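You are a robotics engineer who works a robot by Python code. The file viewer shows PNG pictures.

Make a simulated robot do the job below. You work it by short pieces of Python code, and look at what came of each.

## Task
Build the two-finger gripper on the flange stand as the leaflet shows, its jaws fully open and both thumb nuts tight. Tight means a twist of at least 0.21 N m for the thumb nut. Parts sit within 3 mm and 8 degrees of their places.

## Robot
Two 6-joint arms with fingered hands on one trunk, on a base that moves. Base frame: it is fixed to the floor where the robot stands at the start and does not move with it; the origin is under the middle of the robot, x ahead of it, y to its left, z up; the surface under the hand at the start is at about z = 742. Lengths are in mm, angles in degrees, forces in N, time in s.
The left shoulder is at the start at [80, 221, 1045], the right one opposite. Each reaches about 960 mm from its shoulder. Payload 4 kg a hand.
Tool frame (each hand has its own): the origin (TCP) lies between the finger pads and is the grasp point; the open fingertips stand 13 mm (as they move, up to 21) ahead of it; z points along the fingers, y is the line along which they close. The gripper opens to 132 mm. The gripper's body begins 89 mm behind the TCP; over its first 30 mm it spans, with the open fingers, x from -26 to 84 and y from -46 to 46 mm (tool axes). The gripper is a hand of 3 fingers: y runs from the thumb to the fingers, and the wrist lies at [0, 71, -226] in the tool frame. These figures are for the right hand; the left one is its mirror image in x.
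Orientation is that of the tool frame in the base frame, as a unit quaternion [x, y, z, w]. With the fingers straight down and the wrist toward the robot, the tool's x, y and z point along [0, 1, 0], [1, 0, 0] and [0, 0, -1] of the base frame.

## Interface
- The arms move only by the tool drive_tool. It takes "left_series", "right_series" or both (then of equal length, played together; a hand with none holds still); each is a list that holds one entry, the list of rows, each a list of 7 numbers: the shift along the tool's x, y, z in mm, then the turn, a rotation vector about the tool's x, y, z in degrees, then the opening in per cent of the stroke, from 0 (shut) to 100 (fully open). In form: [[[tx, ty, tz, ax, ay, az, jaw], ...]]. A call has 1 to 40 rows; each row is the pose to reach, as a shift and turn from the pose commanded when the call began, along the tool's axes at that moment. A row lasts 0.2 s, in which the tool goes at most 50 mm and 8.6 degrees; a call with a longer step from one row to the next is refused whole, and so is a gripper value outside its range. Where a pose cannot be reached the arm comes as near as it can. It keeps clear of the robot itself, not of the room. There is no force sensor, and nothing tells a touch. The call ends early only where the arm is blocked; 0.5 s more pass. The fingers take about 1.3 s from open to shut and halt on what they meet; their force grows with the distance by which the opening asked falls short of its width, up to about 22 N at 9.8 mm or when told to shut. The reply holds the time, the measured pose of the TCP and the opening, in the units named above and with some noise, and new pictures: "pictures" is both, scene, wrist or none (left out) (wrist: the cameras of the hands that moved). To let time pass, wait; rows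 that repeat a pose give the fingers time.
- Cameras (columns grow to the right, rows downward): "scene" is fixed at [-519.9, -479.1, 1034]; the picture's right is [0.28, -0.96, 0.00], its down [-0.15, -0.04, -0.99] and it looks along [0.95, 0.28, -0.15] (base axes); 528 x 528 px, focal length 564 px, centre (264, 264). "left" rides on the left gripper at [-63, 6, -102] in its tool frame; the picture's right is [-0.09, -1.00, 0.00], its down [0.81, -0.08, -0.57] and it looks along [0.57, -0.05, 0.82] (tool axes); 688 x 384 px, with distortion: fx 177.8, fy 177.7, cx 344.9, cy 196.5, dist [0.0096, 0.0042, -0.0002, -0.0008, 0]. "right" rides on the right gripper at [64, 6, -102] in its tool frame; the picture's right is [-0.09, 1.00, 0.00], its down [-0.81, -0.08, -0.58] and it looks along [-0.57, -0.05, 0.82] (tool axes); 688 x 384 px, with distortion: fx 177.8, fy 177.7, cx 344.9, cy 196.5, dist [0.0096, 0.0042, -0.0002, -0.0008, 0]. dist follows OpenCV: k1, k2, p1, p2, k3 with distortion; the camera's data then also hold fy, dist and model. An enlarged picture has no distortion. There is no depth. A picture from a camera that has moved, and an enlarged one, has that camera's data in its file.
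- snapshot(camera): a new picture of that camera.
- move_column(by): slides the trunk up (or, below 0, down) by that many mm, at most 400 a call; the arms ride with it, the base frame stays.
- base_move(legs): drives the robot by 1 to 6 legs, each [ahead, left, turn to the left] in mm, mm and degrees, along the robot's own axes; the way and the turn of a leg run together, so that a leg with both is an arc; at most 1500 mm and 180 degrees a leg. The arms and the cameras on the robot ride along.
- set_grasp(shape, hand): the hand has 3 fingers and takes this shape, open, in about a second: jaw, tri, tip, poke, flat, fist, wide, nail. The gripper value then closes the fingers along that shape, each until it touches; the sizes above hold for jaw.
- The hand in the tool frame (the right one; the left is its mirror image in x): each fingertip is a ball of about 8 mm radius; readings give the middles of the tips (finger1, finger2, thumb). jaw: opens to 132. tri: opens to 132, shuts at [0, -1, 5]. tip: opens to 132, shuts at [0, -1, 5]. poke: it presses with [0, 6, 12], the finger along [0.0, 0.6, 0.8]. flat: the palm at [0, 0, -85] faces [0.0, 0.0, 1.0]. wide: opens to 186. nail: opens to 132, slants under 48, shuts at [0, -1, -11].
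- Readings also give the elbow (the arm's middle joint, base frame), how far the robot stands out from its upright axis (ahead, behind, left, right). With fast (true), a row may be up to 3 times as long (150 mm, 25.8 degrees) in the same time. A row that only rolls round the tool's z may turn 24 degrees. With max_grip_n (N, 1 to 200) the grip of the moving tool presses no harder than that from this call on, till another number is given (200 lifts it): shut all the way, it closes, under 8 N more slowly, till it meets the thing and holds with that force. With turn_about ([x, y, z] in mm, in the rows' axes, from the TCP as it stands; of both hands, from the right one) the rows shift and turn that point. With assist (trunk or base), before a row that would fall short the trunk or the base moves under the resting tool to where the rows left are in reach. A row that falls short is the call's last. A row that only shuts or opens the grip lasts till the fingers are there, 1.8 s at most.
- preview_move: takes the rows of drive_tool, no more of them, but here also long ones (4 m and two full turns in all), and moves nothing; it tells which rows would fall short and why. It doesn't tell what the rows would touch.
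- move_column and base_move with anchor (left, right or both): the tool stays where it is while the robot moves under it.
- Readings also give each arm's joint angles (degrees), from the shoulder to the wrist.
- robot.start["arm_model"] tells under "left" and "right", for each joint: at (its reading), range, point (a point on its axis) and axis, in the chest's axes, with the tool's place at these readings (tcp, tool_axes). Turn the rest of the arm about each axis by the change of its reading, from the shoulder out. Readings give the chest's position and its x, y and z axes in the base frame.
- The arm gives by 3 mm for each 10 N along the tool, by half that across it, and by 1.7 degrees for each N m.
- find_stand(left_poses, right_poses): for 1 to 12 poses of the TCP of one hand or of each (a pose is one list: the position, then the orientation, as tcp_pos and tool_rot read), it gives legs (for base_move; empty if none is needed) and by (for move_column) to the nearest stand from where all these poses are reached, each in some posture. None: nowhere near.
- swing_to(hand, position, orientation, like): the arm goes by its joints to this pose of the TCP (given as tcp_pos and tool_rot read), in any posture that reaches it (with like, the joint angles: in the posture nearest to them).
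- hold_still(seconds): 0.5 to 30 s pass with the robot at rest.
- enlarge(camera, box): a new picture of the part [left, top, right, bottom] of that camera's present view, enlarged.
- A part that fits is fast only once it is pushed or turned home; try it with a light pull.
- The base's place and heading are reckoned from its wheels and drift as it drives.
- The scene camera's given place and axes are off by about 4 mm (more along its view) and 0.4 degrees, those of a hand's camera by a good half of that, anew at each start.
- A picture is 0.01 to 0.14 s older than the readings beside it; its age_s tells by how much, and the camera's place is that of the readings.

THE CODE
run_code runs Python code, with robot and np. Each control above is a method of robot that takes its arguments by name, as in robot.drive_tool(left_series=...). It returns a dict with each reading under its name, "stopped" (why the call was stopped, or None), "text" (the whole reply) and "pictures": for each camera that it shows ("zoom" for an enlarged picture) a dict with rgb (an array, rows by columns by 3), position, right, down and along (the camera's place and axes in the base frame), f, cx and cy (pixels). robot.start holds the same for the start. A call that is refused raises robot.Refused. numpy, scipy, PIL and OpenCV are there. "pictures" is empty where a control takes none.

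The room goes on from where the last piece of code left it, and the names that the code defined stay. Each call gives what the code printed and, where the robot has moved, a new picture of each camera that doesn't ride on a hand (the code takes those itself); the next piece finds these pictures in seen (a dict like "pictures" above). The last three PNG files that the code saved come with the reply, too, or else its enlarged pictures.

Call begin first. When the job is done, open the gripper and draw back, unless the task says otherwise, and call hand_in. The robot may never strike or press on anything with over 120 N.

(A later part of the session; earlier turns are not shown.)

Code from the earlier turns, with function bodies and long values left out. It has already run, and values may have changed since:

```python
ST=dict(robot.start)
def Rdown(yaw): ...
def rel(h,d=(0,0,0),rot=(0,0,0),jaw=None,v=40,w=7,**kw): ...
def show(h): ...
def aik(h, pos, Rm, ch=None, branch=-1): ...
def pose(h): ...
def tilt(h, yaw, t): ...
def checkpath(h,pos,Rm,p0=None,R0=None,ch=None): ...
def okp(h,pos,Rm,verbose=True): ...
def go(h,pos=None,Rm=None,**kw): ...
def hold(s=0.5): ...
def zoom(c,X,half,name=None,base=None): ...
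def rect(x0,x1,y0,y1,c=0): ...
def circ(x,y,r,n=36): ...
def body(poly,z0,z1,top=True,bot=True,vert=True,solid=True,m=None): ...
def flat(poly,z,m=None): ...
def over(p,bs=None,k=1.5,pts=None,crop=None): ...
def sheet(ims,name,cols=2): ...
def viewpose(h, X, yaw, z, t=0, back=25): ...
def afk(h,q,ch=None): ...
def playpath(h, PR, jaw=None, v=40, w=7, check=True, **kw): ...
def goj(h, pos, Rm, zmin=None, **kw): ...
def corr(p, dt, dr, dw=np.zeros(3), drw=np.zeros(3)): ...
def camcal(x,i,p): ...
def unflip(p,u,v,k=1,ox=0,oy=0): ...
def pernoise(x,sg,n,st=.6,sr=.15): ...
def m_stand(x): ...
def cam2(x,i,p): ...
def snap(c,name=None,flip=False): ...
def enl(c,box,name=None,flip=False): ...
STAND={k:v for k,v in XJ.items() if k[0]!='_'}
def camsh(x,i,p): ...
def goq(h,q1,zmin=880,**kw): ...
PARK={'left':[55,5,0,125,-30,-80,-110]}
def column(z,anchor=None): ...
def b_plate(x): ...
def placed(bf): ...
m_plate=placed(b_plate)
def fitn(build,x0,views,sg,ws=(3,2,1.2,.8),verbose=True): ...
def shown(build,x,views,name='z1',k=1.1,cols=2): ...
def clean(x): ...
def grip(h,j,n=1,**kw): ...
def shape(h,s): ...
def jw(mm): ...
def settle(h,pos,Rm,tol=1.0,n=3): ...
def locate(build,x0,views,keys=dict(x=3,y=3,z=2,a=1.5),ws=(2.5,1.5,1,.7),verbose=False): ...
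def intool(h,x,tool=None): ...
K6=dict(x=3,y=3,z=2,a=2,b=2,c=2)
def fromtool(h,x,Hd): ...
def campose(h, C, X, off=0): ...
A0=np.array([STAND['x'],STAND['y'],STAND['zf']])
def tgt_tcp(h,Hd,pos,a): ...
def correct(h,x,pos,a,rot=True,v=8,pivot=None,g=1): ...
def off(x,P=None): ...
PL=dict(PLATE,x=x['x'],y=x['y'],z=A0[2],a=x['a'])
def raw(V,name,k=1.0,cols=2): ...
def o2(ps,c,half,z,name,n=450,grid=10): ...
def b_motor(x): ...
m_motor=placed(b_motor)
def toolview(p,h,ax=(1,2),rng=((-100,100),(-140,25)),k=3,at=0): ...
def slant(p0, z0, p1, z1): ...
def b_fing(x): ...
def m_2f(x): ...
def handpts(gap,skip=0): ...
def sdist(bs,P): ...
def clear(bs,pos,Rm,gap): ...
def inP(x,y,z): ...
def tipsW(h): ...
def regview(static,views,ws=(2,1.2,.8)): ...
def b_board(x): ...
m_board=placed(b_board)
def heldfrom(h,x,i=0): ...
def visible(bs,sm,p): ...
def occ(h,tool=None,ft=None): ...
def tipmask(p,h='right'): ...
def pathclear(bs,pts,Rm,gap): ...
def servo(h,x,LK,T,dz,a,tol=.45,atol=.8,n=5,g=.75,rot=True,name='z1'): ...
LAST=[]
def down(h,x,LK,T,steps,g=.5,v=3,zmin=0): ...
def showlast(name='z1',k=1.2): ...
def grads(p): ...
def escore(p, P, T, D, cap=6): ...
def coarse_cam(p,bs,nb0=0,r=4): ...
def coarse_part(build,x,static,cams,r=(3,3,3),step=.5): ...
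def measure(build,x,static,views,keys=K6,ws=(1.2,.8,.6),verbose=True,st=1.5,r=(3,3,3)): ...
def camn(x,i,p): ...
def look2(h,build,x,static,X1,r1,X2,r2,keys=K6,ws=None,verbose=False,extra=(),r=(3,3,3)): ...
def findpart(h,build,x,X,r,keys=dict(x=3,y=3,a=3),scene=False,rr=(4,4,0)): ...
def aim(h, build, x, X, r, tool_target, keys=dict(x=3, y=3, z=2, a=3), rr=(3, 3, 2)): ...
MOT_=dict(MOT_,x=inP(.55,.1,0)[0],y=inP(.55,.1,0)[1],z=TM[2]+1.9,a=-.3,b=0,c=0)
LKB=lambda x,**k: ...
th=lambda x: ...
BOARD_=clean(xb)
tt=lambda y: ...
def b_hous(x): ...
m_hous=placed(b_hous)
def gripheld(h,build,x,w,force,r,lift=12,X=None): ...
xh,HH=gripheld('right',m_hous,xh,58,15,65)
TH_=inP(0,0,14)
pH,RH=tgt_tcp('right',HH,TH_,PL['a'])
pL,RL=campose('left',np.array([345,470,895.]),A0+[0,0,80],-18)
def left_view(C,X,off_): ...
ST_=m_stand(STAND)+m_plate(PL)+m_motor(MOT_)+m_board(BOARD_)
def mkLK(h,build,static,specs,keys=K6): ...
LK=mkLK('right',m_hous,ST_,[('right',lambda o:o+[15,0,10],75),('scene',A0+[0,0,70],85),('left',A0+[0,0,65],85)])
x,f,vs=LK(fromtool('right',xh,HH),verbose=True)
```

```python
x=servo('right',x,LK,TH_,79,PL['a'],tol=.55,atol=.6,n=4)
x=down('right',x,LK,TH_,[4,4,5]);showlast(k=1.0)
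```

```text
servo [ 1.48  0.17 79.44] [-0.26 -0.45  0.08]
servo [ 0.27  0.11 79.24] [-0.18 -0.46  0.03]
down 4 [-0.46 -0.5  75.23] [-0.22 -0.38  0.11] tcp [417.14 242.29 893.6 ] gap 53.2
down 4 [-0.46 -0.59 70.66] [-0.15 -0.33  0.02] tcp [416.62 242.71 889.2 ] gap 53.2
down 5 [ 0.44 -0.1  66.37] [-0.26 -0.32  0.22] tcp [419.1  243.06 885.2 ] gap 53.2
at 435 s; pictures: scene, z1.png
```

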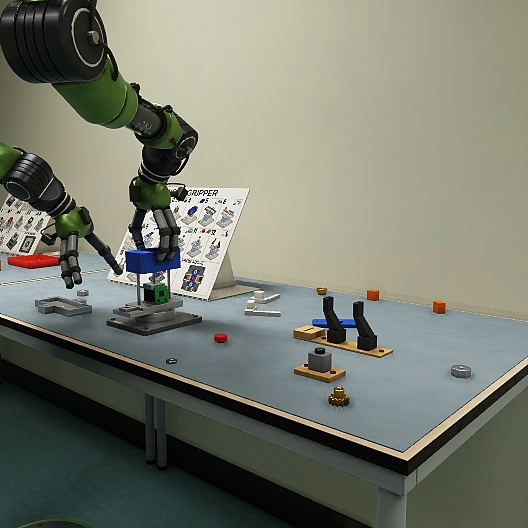

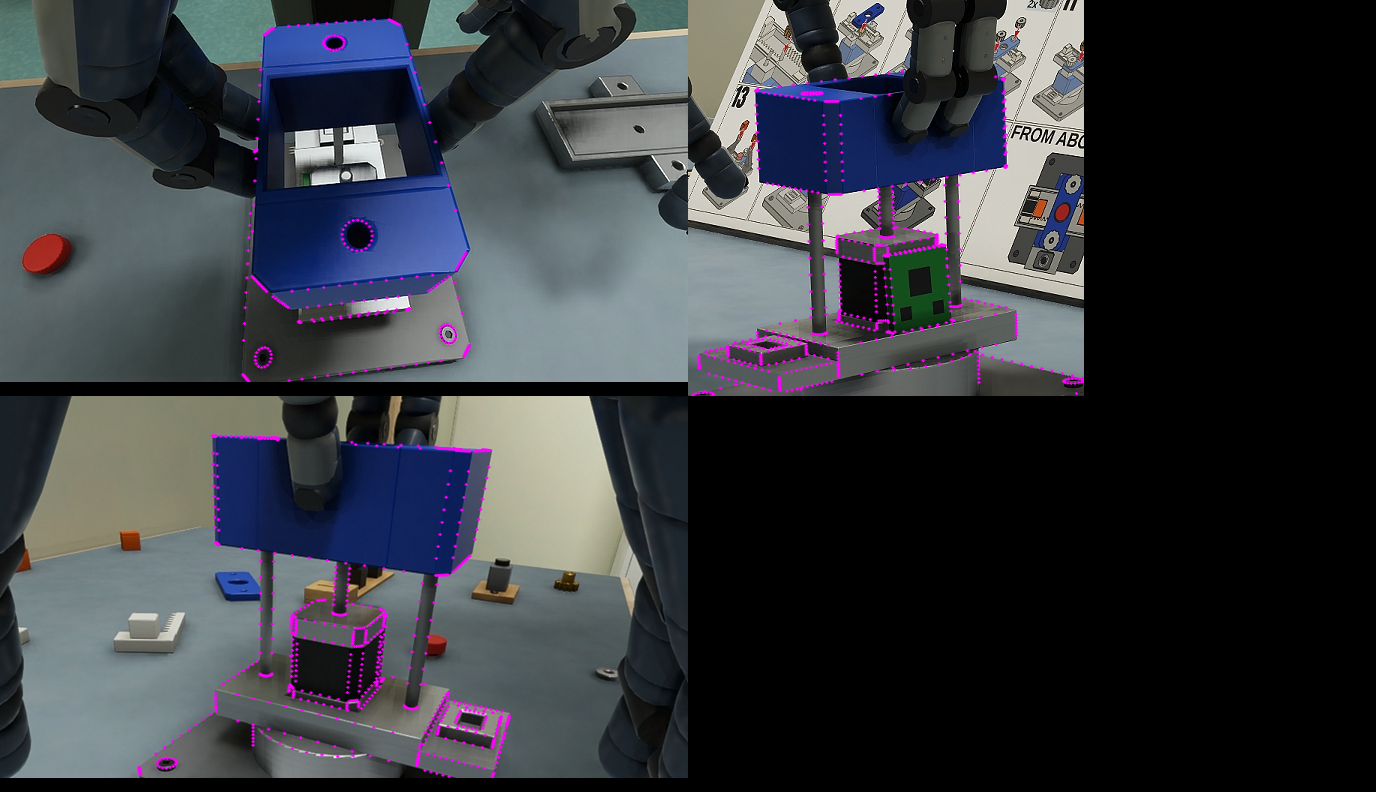

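```python
def down(h,x,LK,T,steps,g=.5,v=3,zmin=0):
    for dz in steps:
        e,_=off(x,T);rel(h,[-e[0]*g,-e[1]*g,-dz],v=v);z0=x['z'];x=dict(x,z=max(T[2]+zmin,x['z']-dz+min(.3*dz,1.5)))
        x,f,vs=LK(x,r=(2,2,3.5));print('down',dz,*off(x,T),'tcp',pose(h)[0],'gap',ST[h+'_finger_gap']);LAST[:]=[f,x,vs]
        if z0-x['z']<max(dz*.3,dz-3.5) and dz>=2.5: print('stalled');break
    return x
x=down('right',x,LK,TH_,[12,12,8,8,10,8,5],v=4);showlast(k=1.0)
```

```text
down 12 [-0.16  0.37 53.44] [-0.21 -0.69  0.14] tcp [417.36 243.26 872.4 ] gap 53.1
down 12 [ 0.08  0.38 42.  ] [-0.22 -0.6   0.19] tcp [416.29 243.44 860.8 ] gap 53.1
down 8 [ 0.   -0.53 33.38] [-0.12 -0.65  0.15] tcp [417.59 242.27 852.4 ] gap 53.4
down 8 [-0.32 -0.29 25.92] [-0.12 -0.5   0.15] tcp [417.1  242.38 844.  ] gap 53.4
down 10 [-0.2  -0.11 15.15] [-0.14 -0.51  0.03] tcp [418.   242.56 835.6 ] gap 53.4
down 8 [-0.39  0.2   7.96] [-0.05 -0.36  0.11] tcp [418.35 243.49 827.5 ] gap 53.4
down 5 [-0.42 -0.08  2.63] [-0.21 -0.36  0.01] tcp [417.25 242.77 821.2 ] gap 53.4
at 442 s; pictures: scene, z1.png
```

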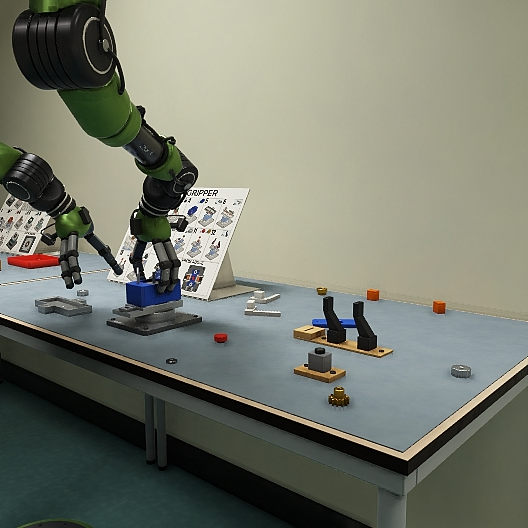

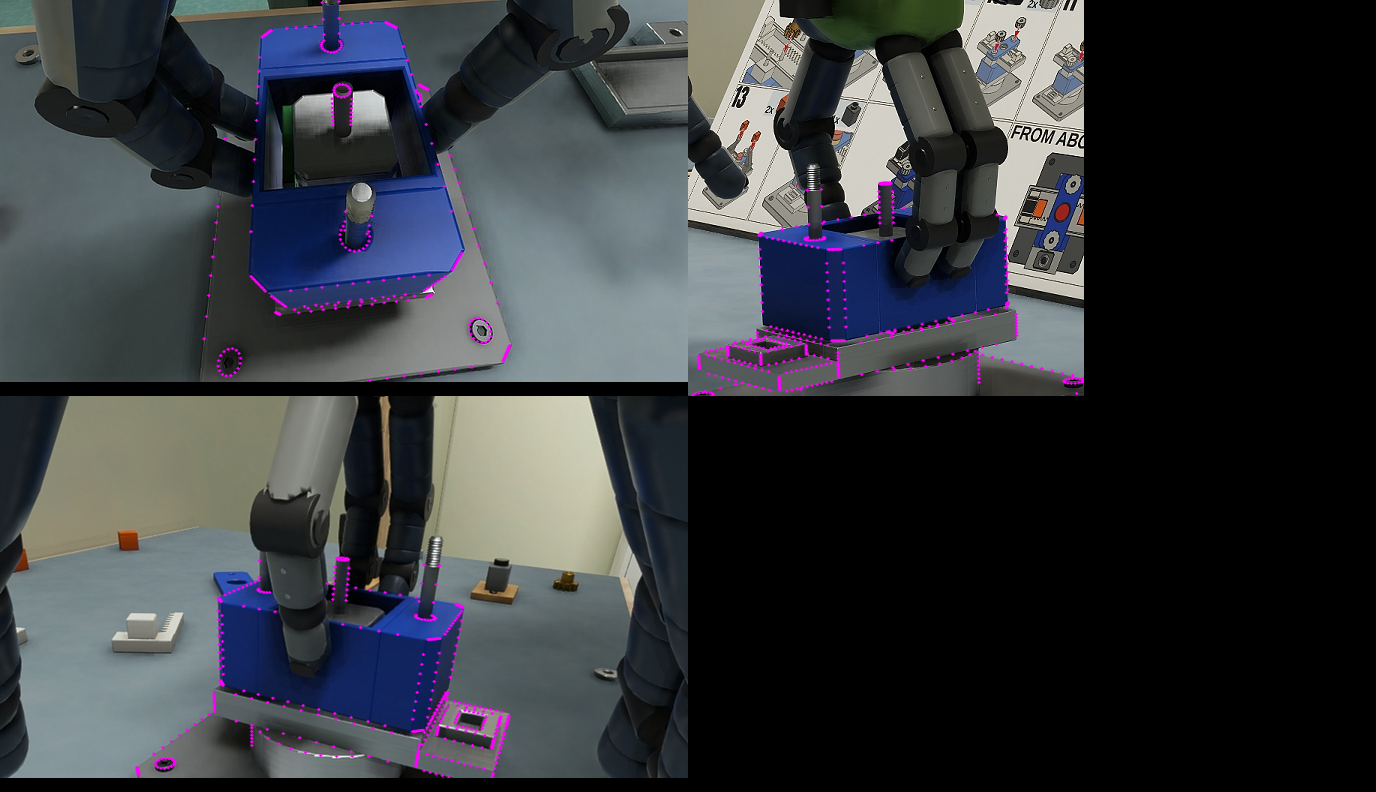

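```python
x=down('right',x,LK,TH_,[4.5]);rel('right',[0,0,1.5]);grip('right',jw(66));grip('right',jw(85));rel('right',[0,0,80],v=20)
x,f,vs=LK(x);print(off(x,TH_));HOUS_=clean(x)
go('right',[450,80,950],Rdown(-100))
GC=np.array([349,506,752.]);VG=[]
go('left',[420,420,900],tilt('left',-130,0))
for pos,Rm in [([400,500,880],tilt('left',-100,-10)),([420,480,900],tilt('left',-60,-15))]:
    print(aik('left',pos,Rm)[:2],okp('left',pos,Rm))
hold(.5);VG.append(zoom('left',GC,90));b=snap('left','z1')
```

```text
down 4.5 [-0.16  0.21  0.09] [-0.15 -0.04  0.25] tcp [417.85 241.18 819.  ] gap 53.1
(array([-0.25, -0.05,  0.13]), array([-0.18,  0.02,  0.43]))
(array([-22.08, -17.63,   0.  ,  96.74, -37.5 , -96.46, -80.46]), np.float64(18.538836335601573)) True
left hand would fall short: row 11 (row 11: joint 5 at its end (1 is at the shoulder); short by 6.0 mm and 8.0 degrees; no clear posture reaches the last pose from here; it does with the base -71.0 mm ahead and -71.0 to the left; it does with the tool turned by [2.0, -15.0, 0.0] degrees about the base axes; with assist the robot looks for a place from which the rows are in reach)
(array([ -12.77,   -7.98,    0.  ,   91.14,  -23.17, -119.18,  -57.92]), np.float64(-4.175500818107807)) False
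at 451 s; pictures: scene, z1.png
```

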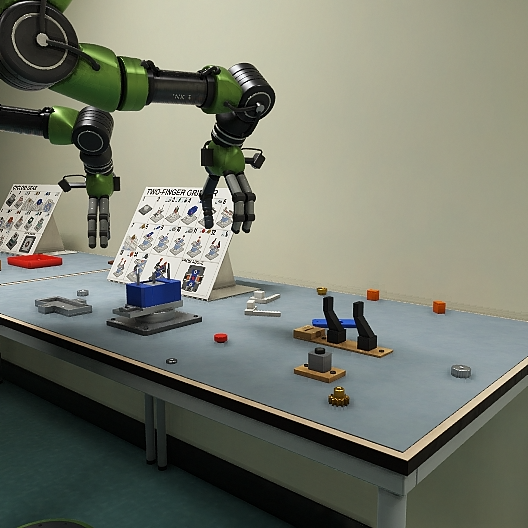

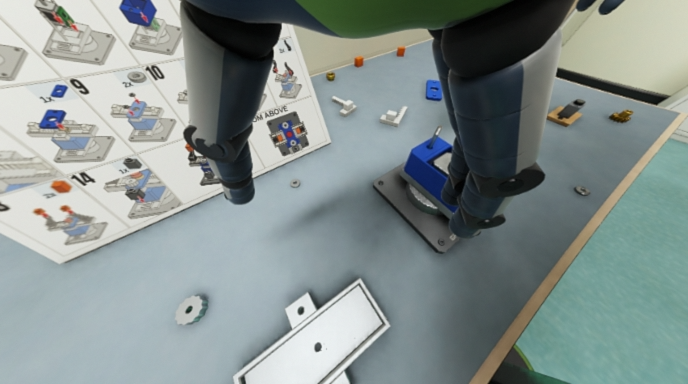

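```python
VG=[];N2=np.array([481,598,748.]);W2=np.array([576,414,744.]);VN2=[];VW2=[]
go('left',[385,500,860],tilt('left',-100,-10));hold(.5);VG.append(zoom('left',GC,70));VN2.append(zoom('left',N2,25))
go('left',[350,470,850],tilt('left',-80,10));hold(.5);VG.append(zoom('left',GC,70));VN2.append(zoom('left',N2,25))
go('left',[385,480,850],tilt('left',-140,0));hold(.5);VG.append(zoom('left',GC,80))
VG.append(zoom('scene',GC,80));raw(VG,'z1',1.1);o2(VG[:1],GC[:2],85,758,'z2',n=900)
```

```text
at 458 s; pictures: scene, z1.png, z2.png
```

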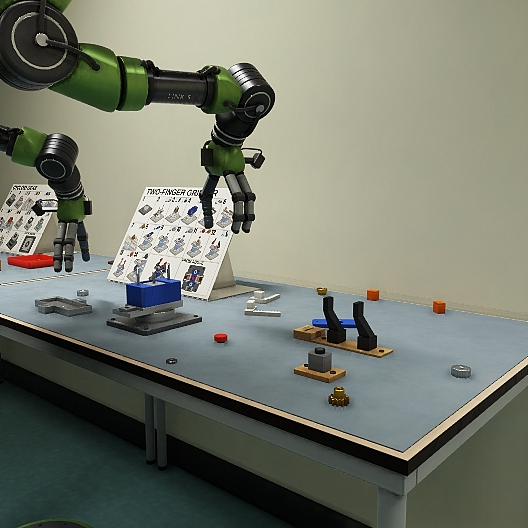

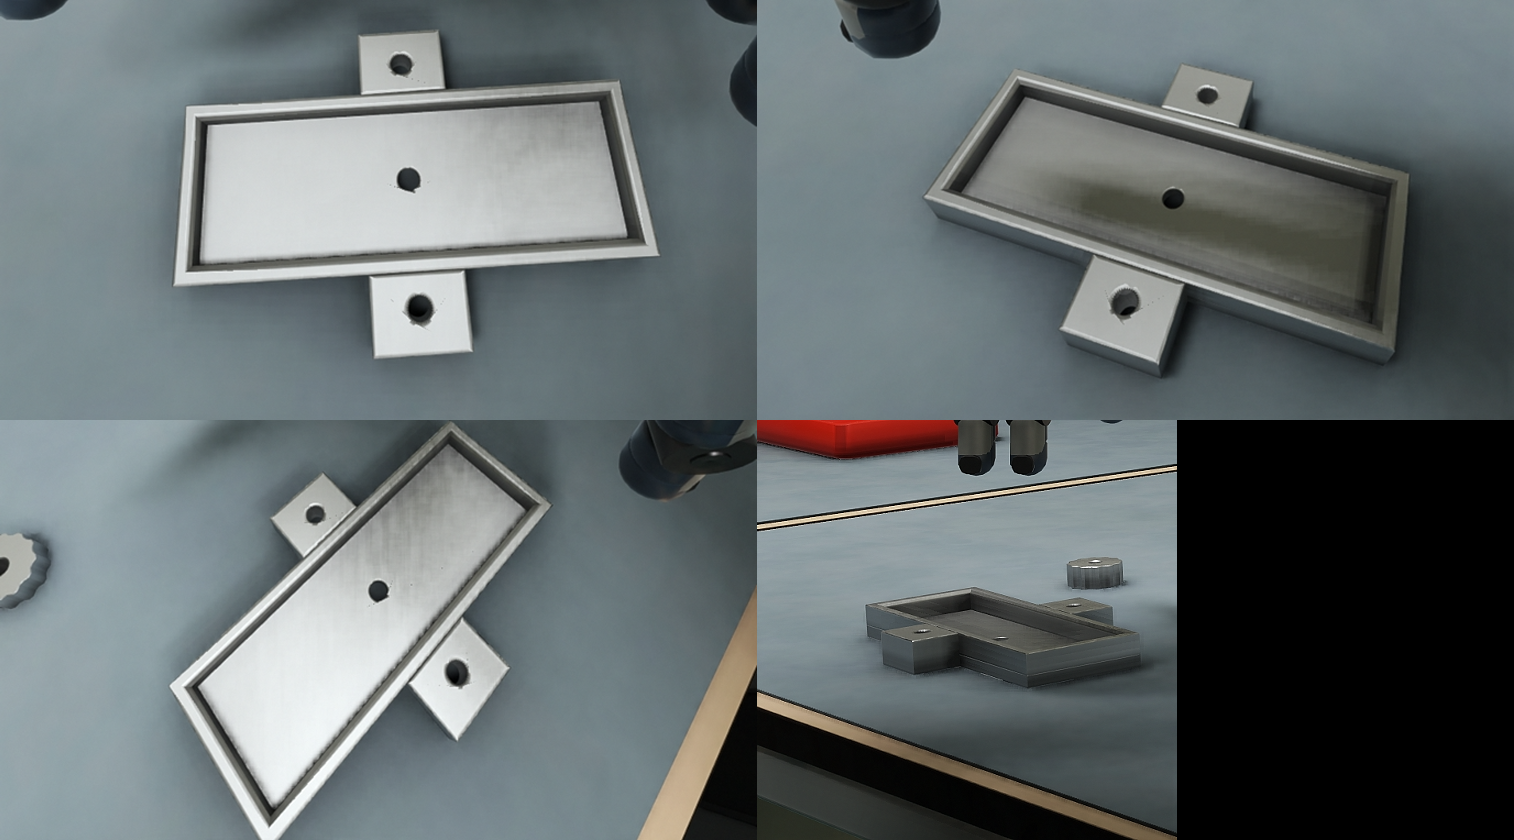

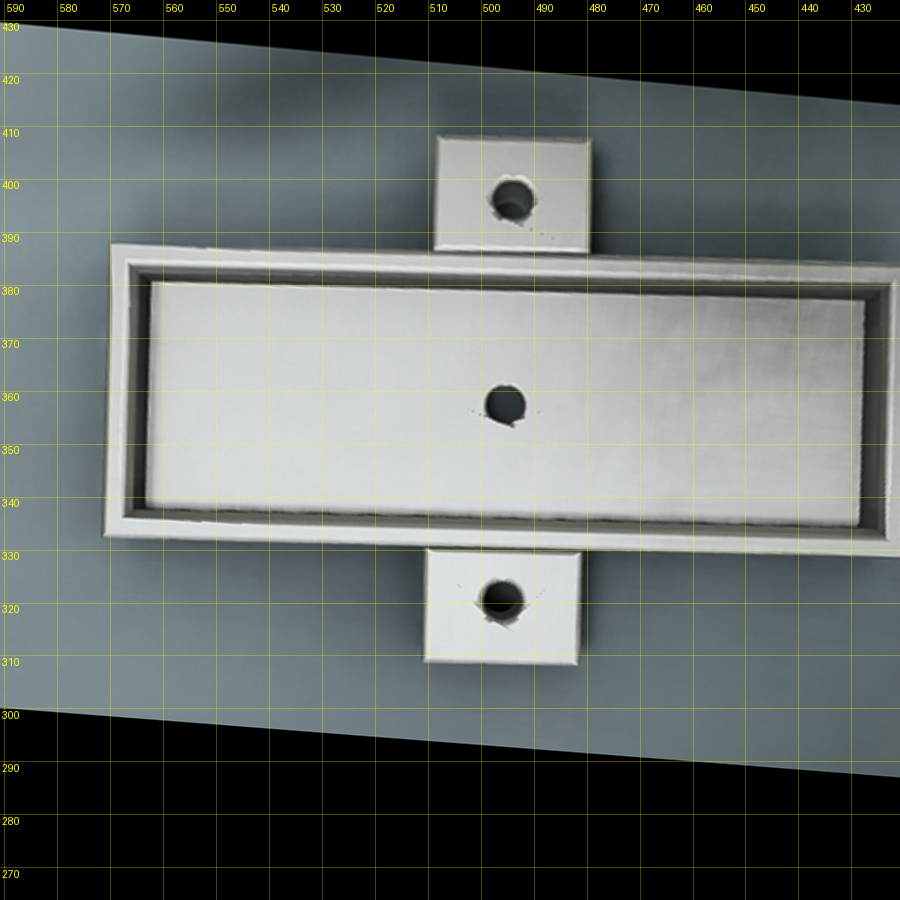

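```python
def b_guide(x):
    b=[body(rect(-x['w'],x['w'],-x['l'],x['l']),0,x['h'],m=12)]
    for s in(1,-1):
        b+=[body(rect(*sorted([s*x['w'],s*x['e']]),-x['ew'],x['ew']),0,x['he'],m=5),flat(circ(s*38,0,x['rh'],20),x['he'])]
    return b
m_guide=placed(b_guide)
def b_guide_in(x):
    b=b_guide(x);b[0]=dict(b[0],solid=False)
    return b+[flat(rect(-x['iw'],x['iw'],-x['il'],x['il']),x['hf'],m=8),flat(circ(0,0,x['rc'],20),x['hf'])]
x=dict(x=358,y=495.2,z=742,a=-1.6,w=27.7,l=76,h=15,e=50,ew=15,he=17,rh=4,iw=23,il=71.5,hf=5,rc=3.8)
XG=fitn(placed(b_guide_in),x,VG,dict(x=2,y=2,z=1,a=1,w=1,l=1.5,h=2,e=.5,ew=.5,he=2,rh=.5,iw=1,il=1.5,hf=2,rc=.5),ws=(2,1.2,.8));shown(placed(b_guide_in),XG,VG,'z1',1.1);GUIDE=clean(XG)
go('left',[470,470,960],tilt('left',-130,5));go('left',[490,640,1060],tilt('left',-115,5));goq('left',PARK['left'])
```

```text
fit {'x': (358.67, 0.36), 'y': (495.26, 0.34), 'z': (741.05, 0.53), 'a': (-1.5, 0.08), 'w': (27.74, 0.1), 'l': (75.84, 0.2), 'h': (15.54, 0.26), 'e': (49.85, 0.16), 'ew': (14.67, 0.1), 'he': (16.42, 0.27), 'rh': (3.83, 0.08), 'iw': (23.03, 0.14), 'il': (71.25, 0.21), 'hf': (5.4, 0.26), 'rc': (3.89, 0.14)} n [211, 260, 240, 223] med [0.11, 0.16, 0.15, 0.19]
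goq box [ 453.  641. 1056.] [ 516.  959. 1219.]
at 464 s; pictures: scene, z1.png
```

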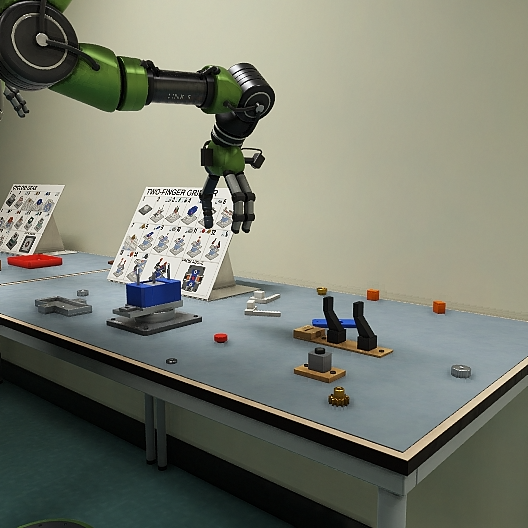

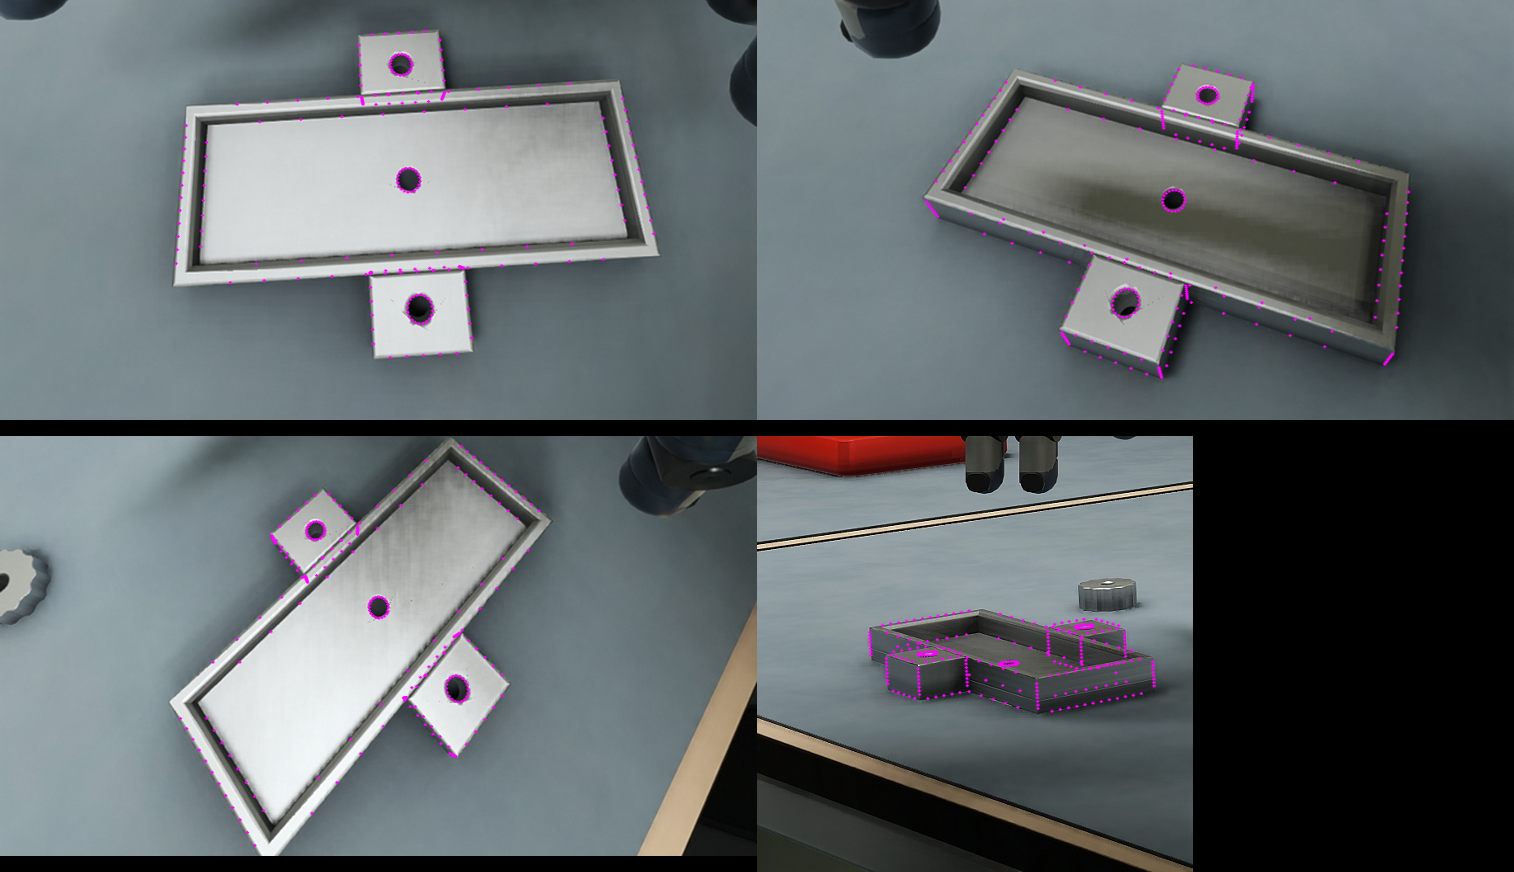

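```python
import warnings;warnings.filterwarnings('ignore')
go('right',[470,40,1000]);goj('right',[470,40,1000],Rdown(120),zmin=880)
column(1510);
Rg=Rdown(180+GUIDE['a']);tt=lambda y: np.array([y['x'],y['y'],y['z']+15.8])
go('right',[420,250,950],Rdown(150));go('right',[358,495,900],Rg,jaw=jw(120));show('right')
go('right',[358,495,800],Rg,v=20);print(settle('right',[358,495,800],Rg),ST['right_fingertips'])
xg,d=aim('right',m_guide,GUIDE,GC+[0,-20,0],75,tt);print(d);showlast()
```

```text
goj box [468.  16. 994.] [ 567.   85. 1017.] tilt 46
NOTE right hand out of reach, approached as far as the arm can: row 7 (row 7: the arm would meet the other arm; short by 3.0 mm and 0.0 degrees)
right [360.58 494.02 900.9 ] yaw 178.2 z [-0.004, 0.005, -1.0] gap 120.1 q [ -77.2    7.3    0.    86.1  -39.2  -85.6 -100.2] t 478.9
NOTE right hand out of reach, approached as far as the arm can: row 2 (row 2: the arm would meet the other arm; short by 16.0 mm and 0.0 degrees)
(array([-0.51,  0.04, -0.9 ]), array([-0.1 ,  0.06, -0.28])) [[12.2, 67.6, 4.9], [-12.9, 67.9, 4.9], [0.0, -68.9, 3.9]]
fit {'x': (358.83, 0.14), 'y': (496.65, 0.28), 'z': (741.09, 0.44), 'a': (-1.83, 0.21)} n [137] med [0.22]
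[  0.32   1.7  -44.01]
at 482 s; pictures: scene, z1.png
```

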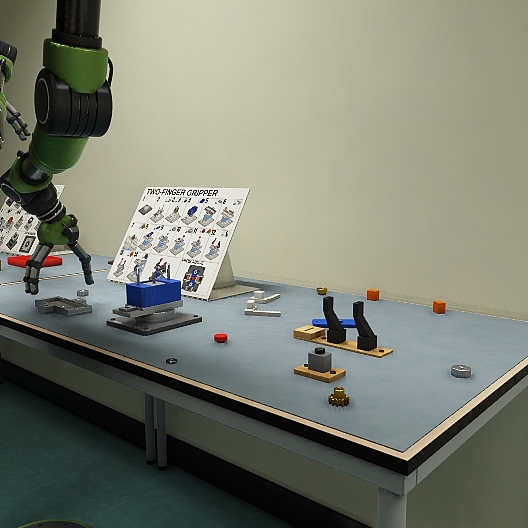

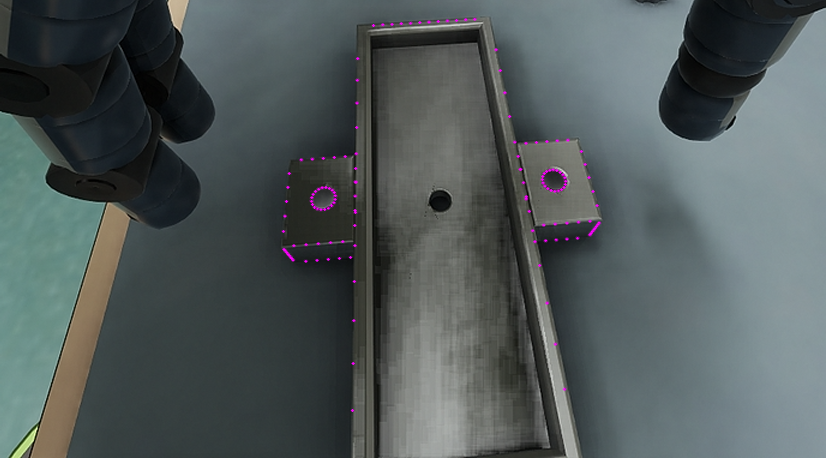

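```python
PARK['left']=[68,28,0,112,-30,-80,-110];print(afk('left',PARK['left'])[0]);goq('left',PARK['left'])
xg,d=aim('right',m_guide,xg,GC+[0,-20,0],75,tt);rel('right',d+[0,0,10],jaw=jw(112),v=10)
xg,d=aim('right',m_guide,xg,GC+[0,-20,0],70,tt);print(d);rel('right',d,v=4)
xg,d=aim('right',m_guide,xg,GC+[0,-20,0],70,tt);print(d)
if np.linalg.norm(d)>1.3: rel('right',d*.8,v=3)
xg,HGd=gripheld('right',m_guide,xg,100,20,70,X=GC+[0,-20,10]);print(HGd[0]);showlast()
```

```text
[ 395.28 1128.53 1291.43]
goq box [ 395.  954. 1162.] [ 455. 1129. 1291.]
fit {'x': (358.93, 0.15), 'y': (495.37, 0.25), 'z': (741.9, 0.43), 'a': (-1.93, 0.2)} n [136] med [0.19]
fit {'x': (359.09, 0.14), 'y': (496.02, 0.25), 'z': (740.8, 0.36), 'a': (-1.77, 0.2)} n [138] med [0.21]
[  1.65   2.09 -11.8 ]
fit {'x': (359.76, 0.13), 'y': (496.43, 0.22), 'z': (741.52, 0.32), 'a': (-2.08, 0.2)} n [141] med [0.18]
[0.48 1.23 0.92]
gap 93.2 [[11.3, 56.2, 4.9], [-12.9, 55.9, 5.2], [0.4, -55.6, 3.4]]
fit {'x': (360.37, 0.17), 'y': (494.5, 0.25), 'z': (752.8, 0.37), 'a': (-2.09, 0.26), 'b': (-0.13, 0.57), 'c': (-1.23, 0.28)} n [130] med [0.15]
[ 2.07 -0.07 16.4 ]
at 492 s; pictures: scene, z1.png
```

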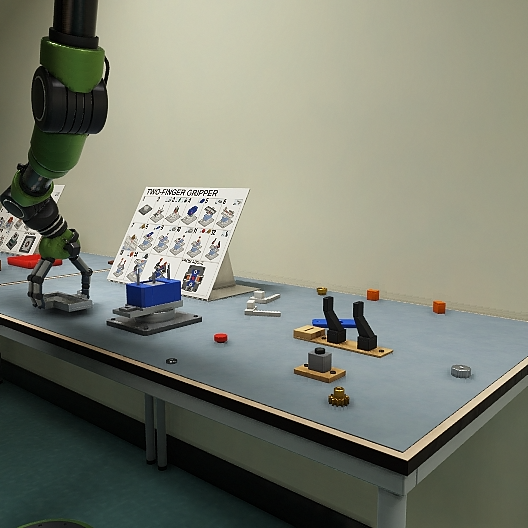

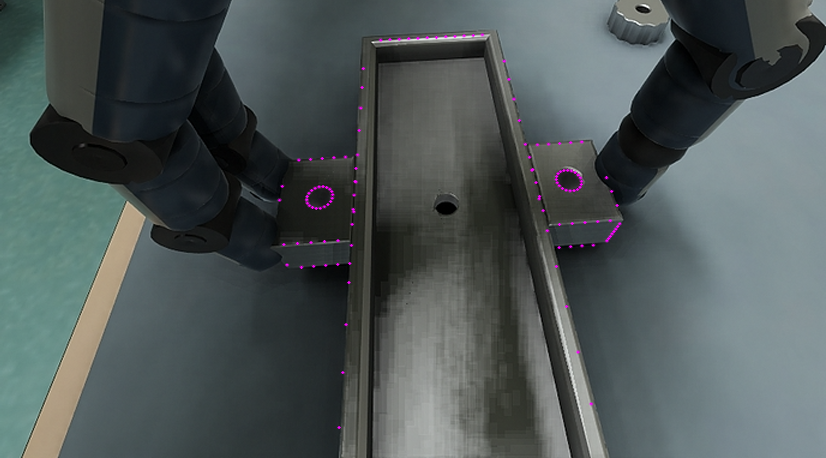

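```python
go('right',[358,495,925],v=15)
TG=inP(0,0,54)
pG,RG=tgt_tcp('right',(HGd[0],Rdown(180).T),TG,PL['a'])
go('right',pG+[0,0,80],RG,v=20);column(1575,'right');print(settle('right',pG+[0,0,62],RG));show('right')
left_view([325,490,900],A0+[0,0,85],-18)
ST_=m_stand(STAND)+m_plate(PL)+m_hous(HOUS_)+m_motor(MOT_)[3:]
LK=mkLK('right',m_guide,ST_,[('right',lambda o:o+[0,-20,-10],80),('scene',A0+[0,0,70],90),('left',A0+[0,20,75],80)])
x=fromtool('right',xg,HGd)
x,f,vs=LK(x,verbose=True,keys=dict(K6,c=4));print(off(x,TG));showlast(k=1.1)
```

```text
(array([-0.33, -0.  ,  0.64]), array([ 0.1 , -0.06, -0.1 ]))
right [417.93 245.16 902.3 ] yaw 179.8 z [-0.001, -0.002, -1.0] gap 93.1 q [ -48.3  -22.4    0.   104.2  -34.8  -58.3 -118.6] t 501.1
left [364.71 393.59 835.8 ] yaw -159.6 z [0.168, -0.434, -0.885] gap 131.9 q [-37.  -35.5   0.   93.8 -56.2 -24.7 -67.6] t 509.4
fit {'x': (416.06, 0.18), 'y': (243.53, 0.27), 'z': (886.03, 0.14), 'a': (-0.58, 0.16), 'b': (0.18, 0.19), 'c': (-0.12, 0.13)} n [277, 609, 501] med [0.23, 0.14, 0.16]
  cam shifts [array([-1.29, -0.02, -0.85]), array([ 0.55,  0.61, -0.33]), array([-0.15,  0.13,  0.11])]
(array([-1.6 ,  0.44, 61.49]), array([-0.58,  0.18, -0.12]))
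at 509 s; pictures: scene, z1.png
```

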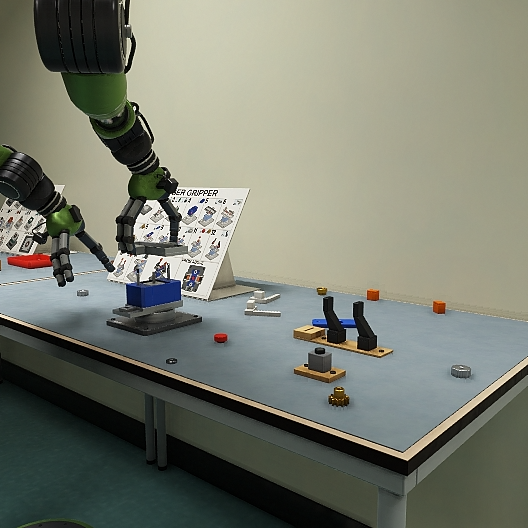

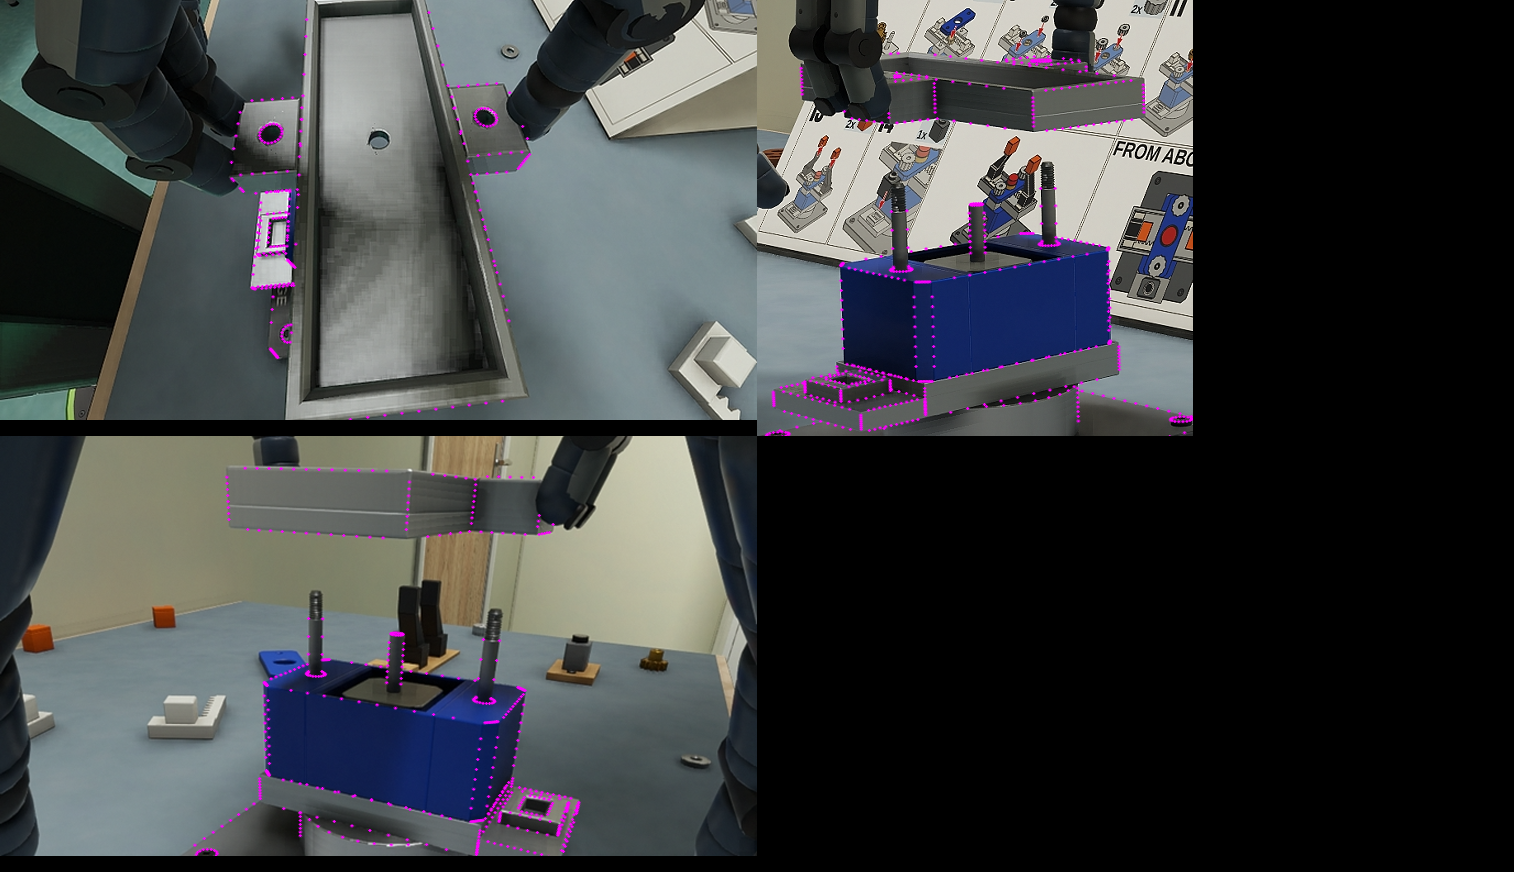

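```python
x=servo('right',x,LK,TG,39,PL['a'],tol=.55,atol=.6,n=4)
x=down('right',x,LK,TG,[4,4,6,4,4,8,6]);showlast(k=1.0)
```

```text
servo [-0.11  1.3  38.32] [-0.53  0.1  -0.13]
servo [-0.19  0.83 39.18] [-0.66  0.05 -0.16]
servo [-0.17 -0.22 39.03] [-0.61  0.13 -0.19]
down 4 [-0.08 -0.48 35.62] [-0.54  0.24 -0.2 ] tcp [417.61 243.92 877.7 ] gap 93.0
down 4 [-0.26 -0.21 31.85] [-0.45 -0.05  0.15] tcp [418.02 243.01 872.9 ] gap 93.0
down 6 [-0.09 -0.26 25.52] [-0.49  0.15  0.09] tcp [418.12 243.28 867.  ] gap 92.7
down 4 [ 0.13 -0.14 21.19] [-0.34  0.19  0.48] tcp [418.2  244.08 863.7 ] gap 92.6
down 4 [ 0.11  0.04 17.53] [-0.38  0.33  0.32] tcp [419.32 244.26 859.7 ] gap 93.0
down 8 [-0.01 -0.07  9.2 ] [-0.49  0.43  0.2 ] tcp [418.7  243.21 852.4 ] gap 93.0
down 6 [-0.29 -0.19  4.17] [-0.44  0.46  0.24] tcp [417.94 243.19 845.3 ] gap 93.0
at 519 s; pictures: scene, z1.png
```

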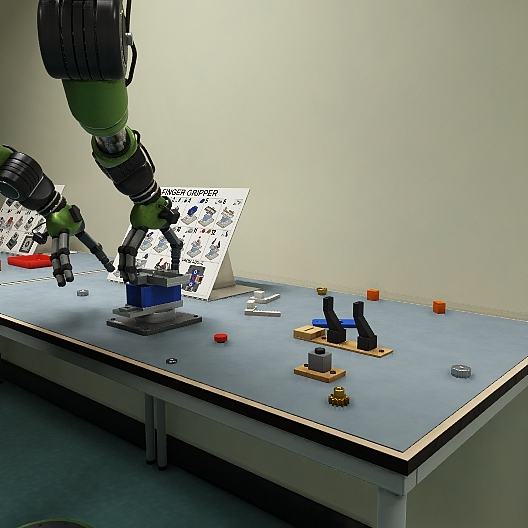

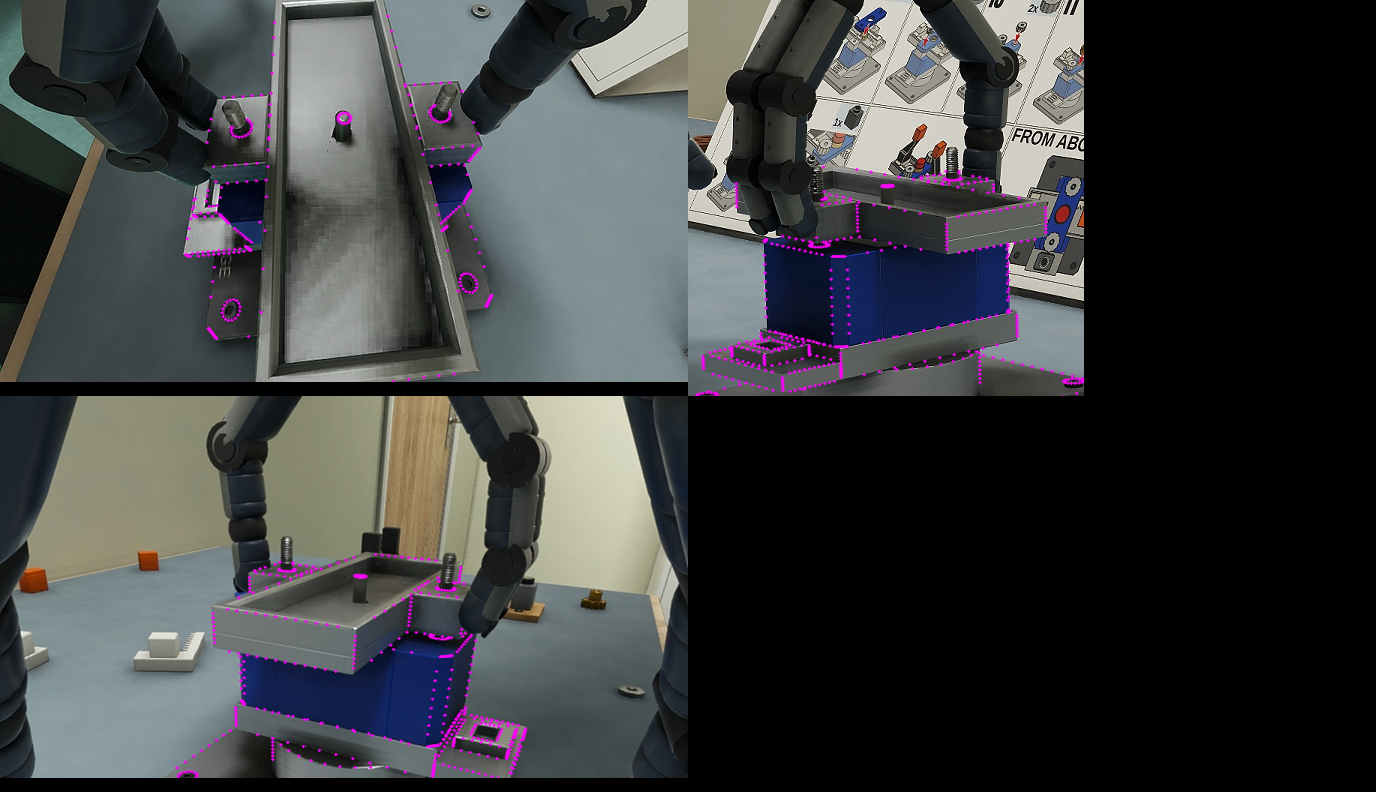

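```python
x=down('right',x,LK,TG,[3,3]);rel('right',[0,0,1.5]);grip('right',jw(106));grip('right',jw(122));rel('right',[0,0,70],v=20)
x,f,vs=LK(x);print(off(x,TG));GUIDE_=clean(x);showlast('z3',k=.9)
R1=np.array([607,141,750.]);R2=np.array([716,212,750.]);VR1=[];VR2=[]
go('right',[520,150,930],Rdown(140),jaw=100)
go('right',[600,140,860],Rdown(140));hold(.5);VR1.append(zoom('right',R1,50));VR2.append(zoom('right',R2,50))
go('right',[590,130,850],tilt('right',95,15));hold(.5);VR1.append(zoom('right',R1,50));VR2.append(zoom('right',R2,50))
VR1.append(zoom('scene',R1,50));VR2.append(zoom('scene',R2,50))
raw(VR1+[VR2[-1]],'z1',1.1);o2(VR1[:2],R1[:2],55,752,'z2',n=700)
```

```text
down 3 [-0.53  0.15  0.09] [-0.67  0.5   0.16] tcp [419.02 244.45 841.5 ] gap 93.0
down 3 [-0.62  0.02  0.05] [-0.7   0.43  0.18] tcp [419.01 244.22 841.  ] gap 92.2
stalled
(array([-0.52, -0.05, -0.12]), array([-0.49,  0.2 ,  0.37]))
at 531 s; pictures: scene, z3.png, z1.png, z2.png
```

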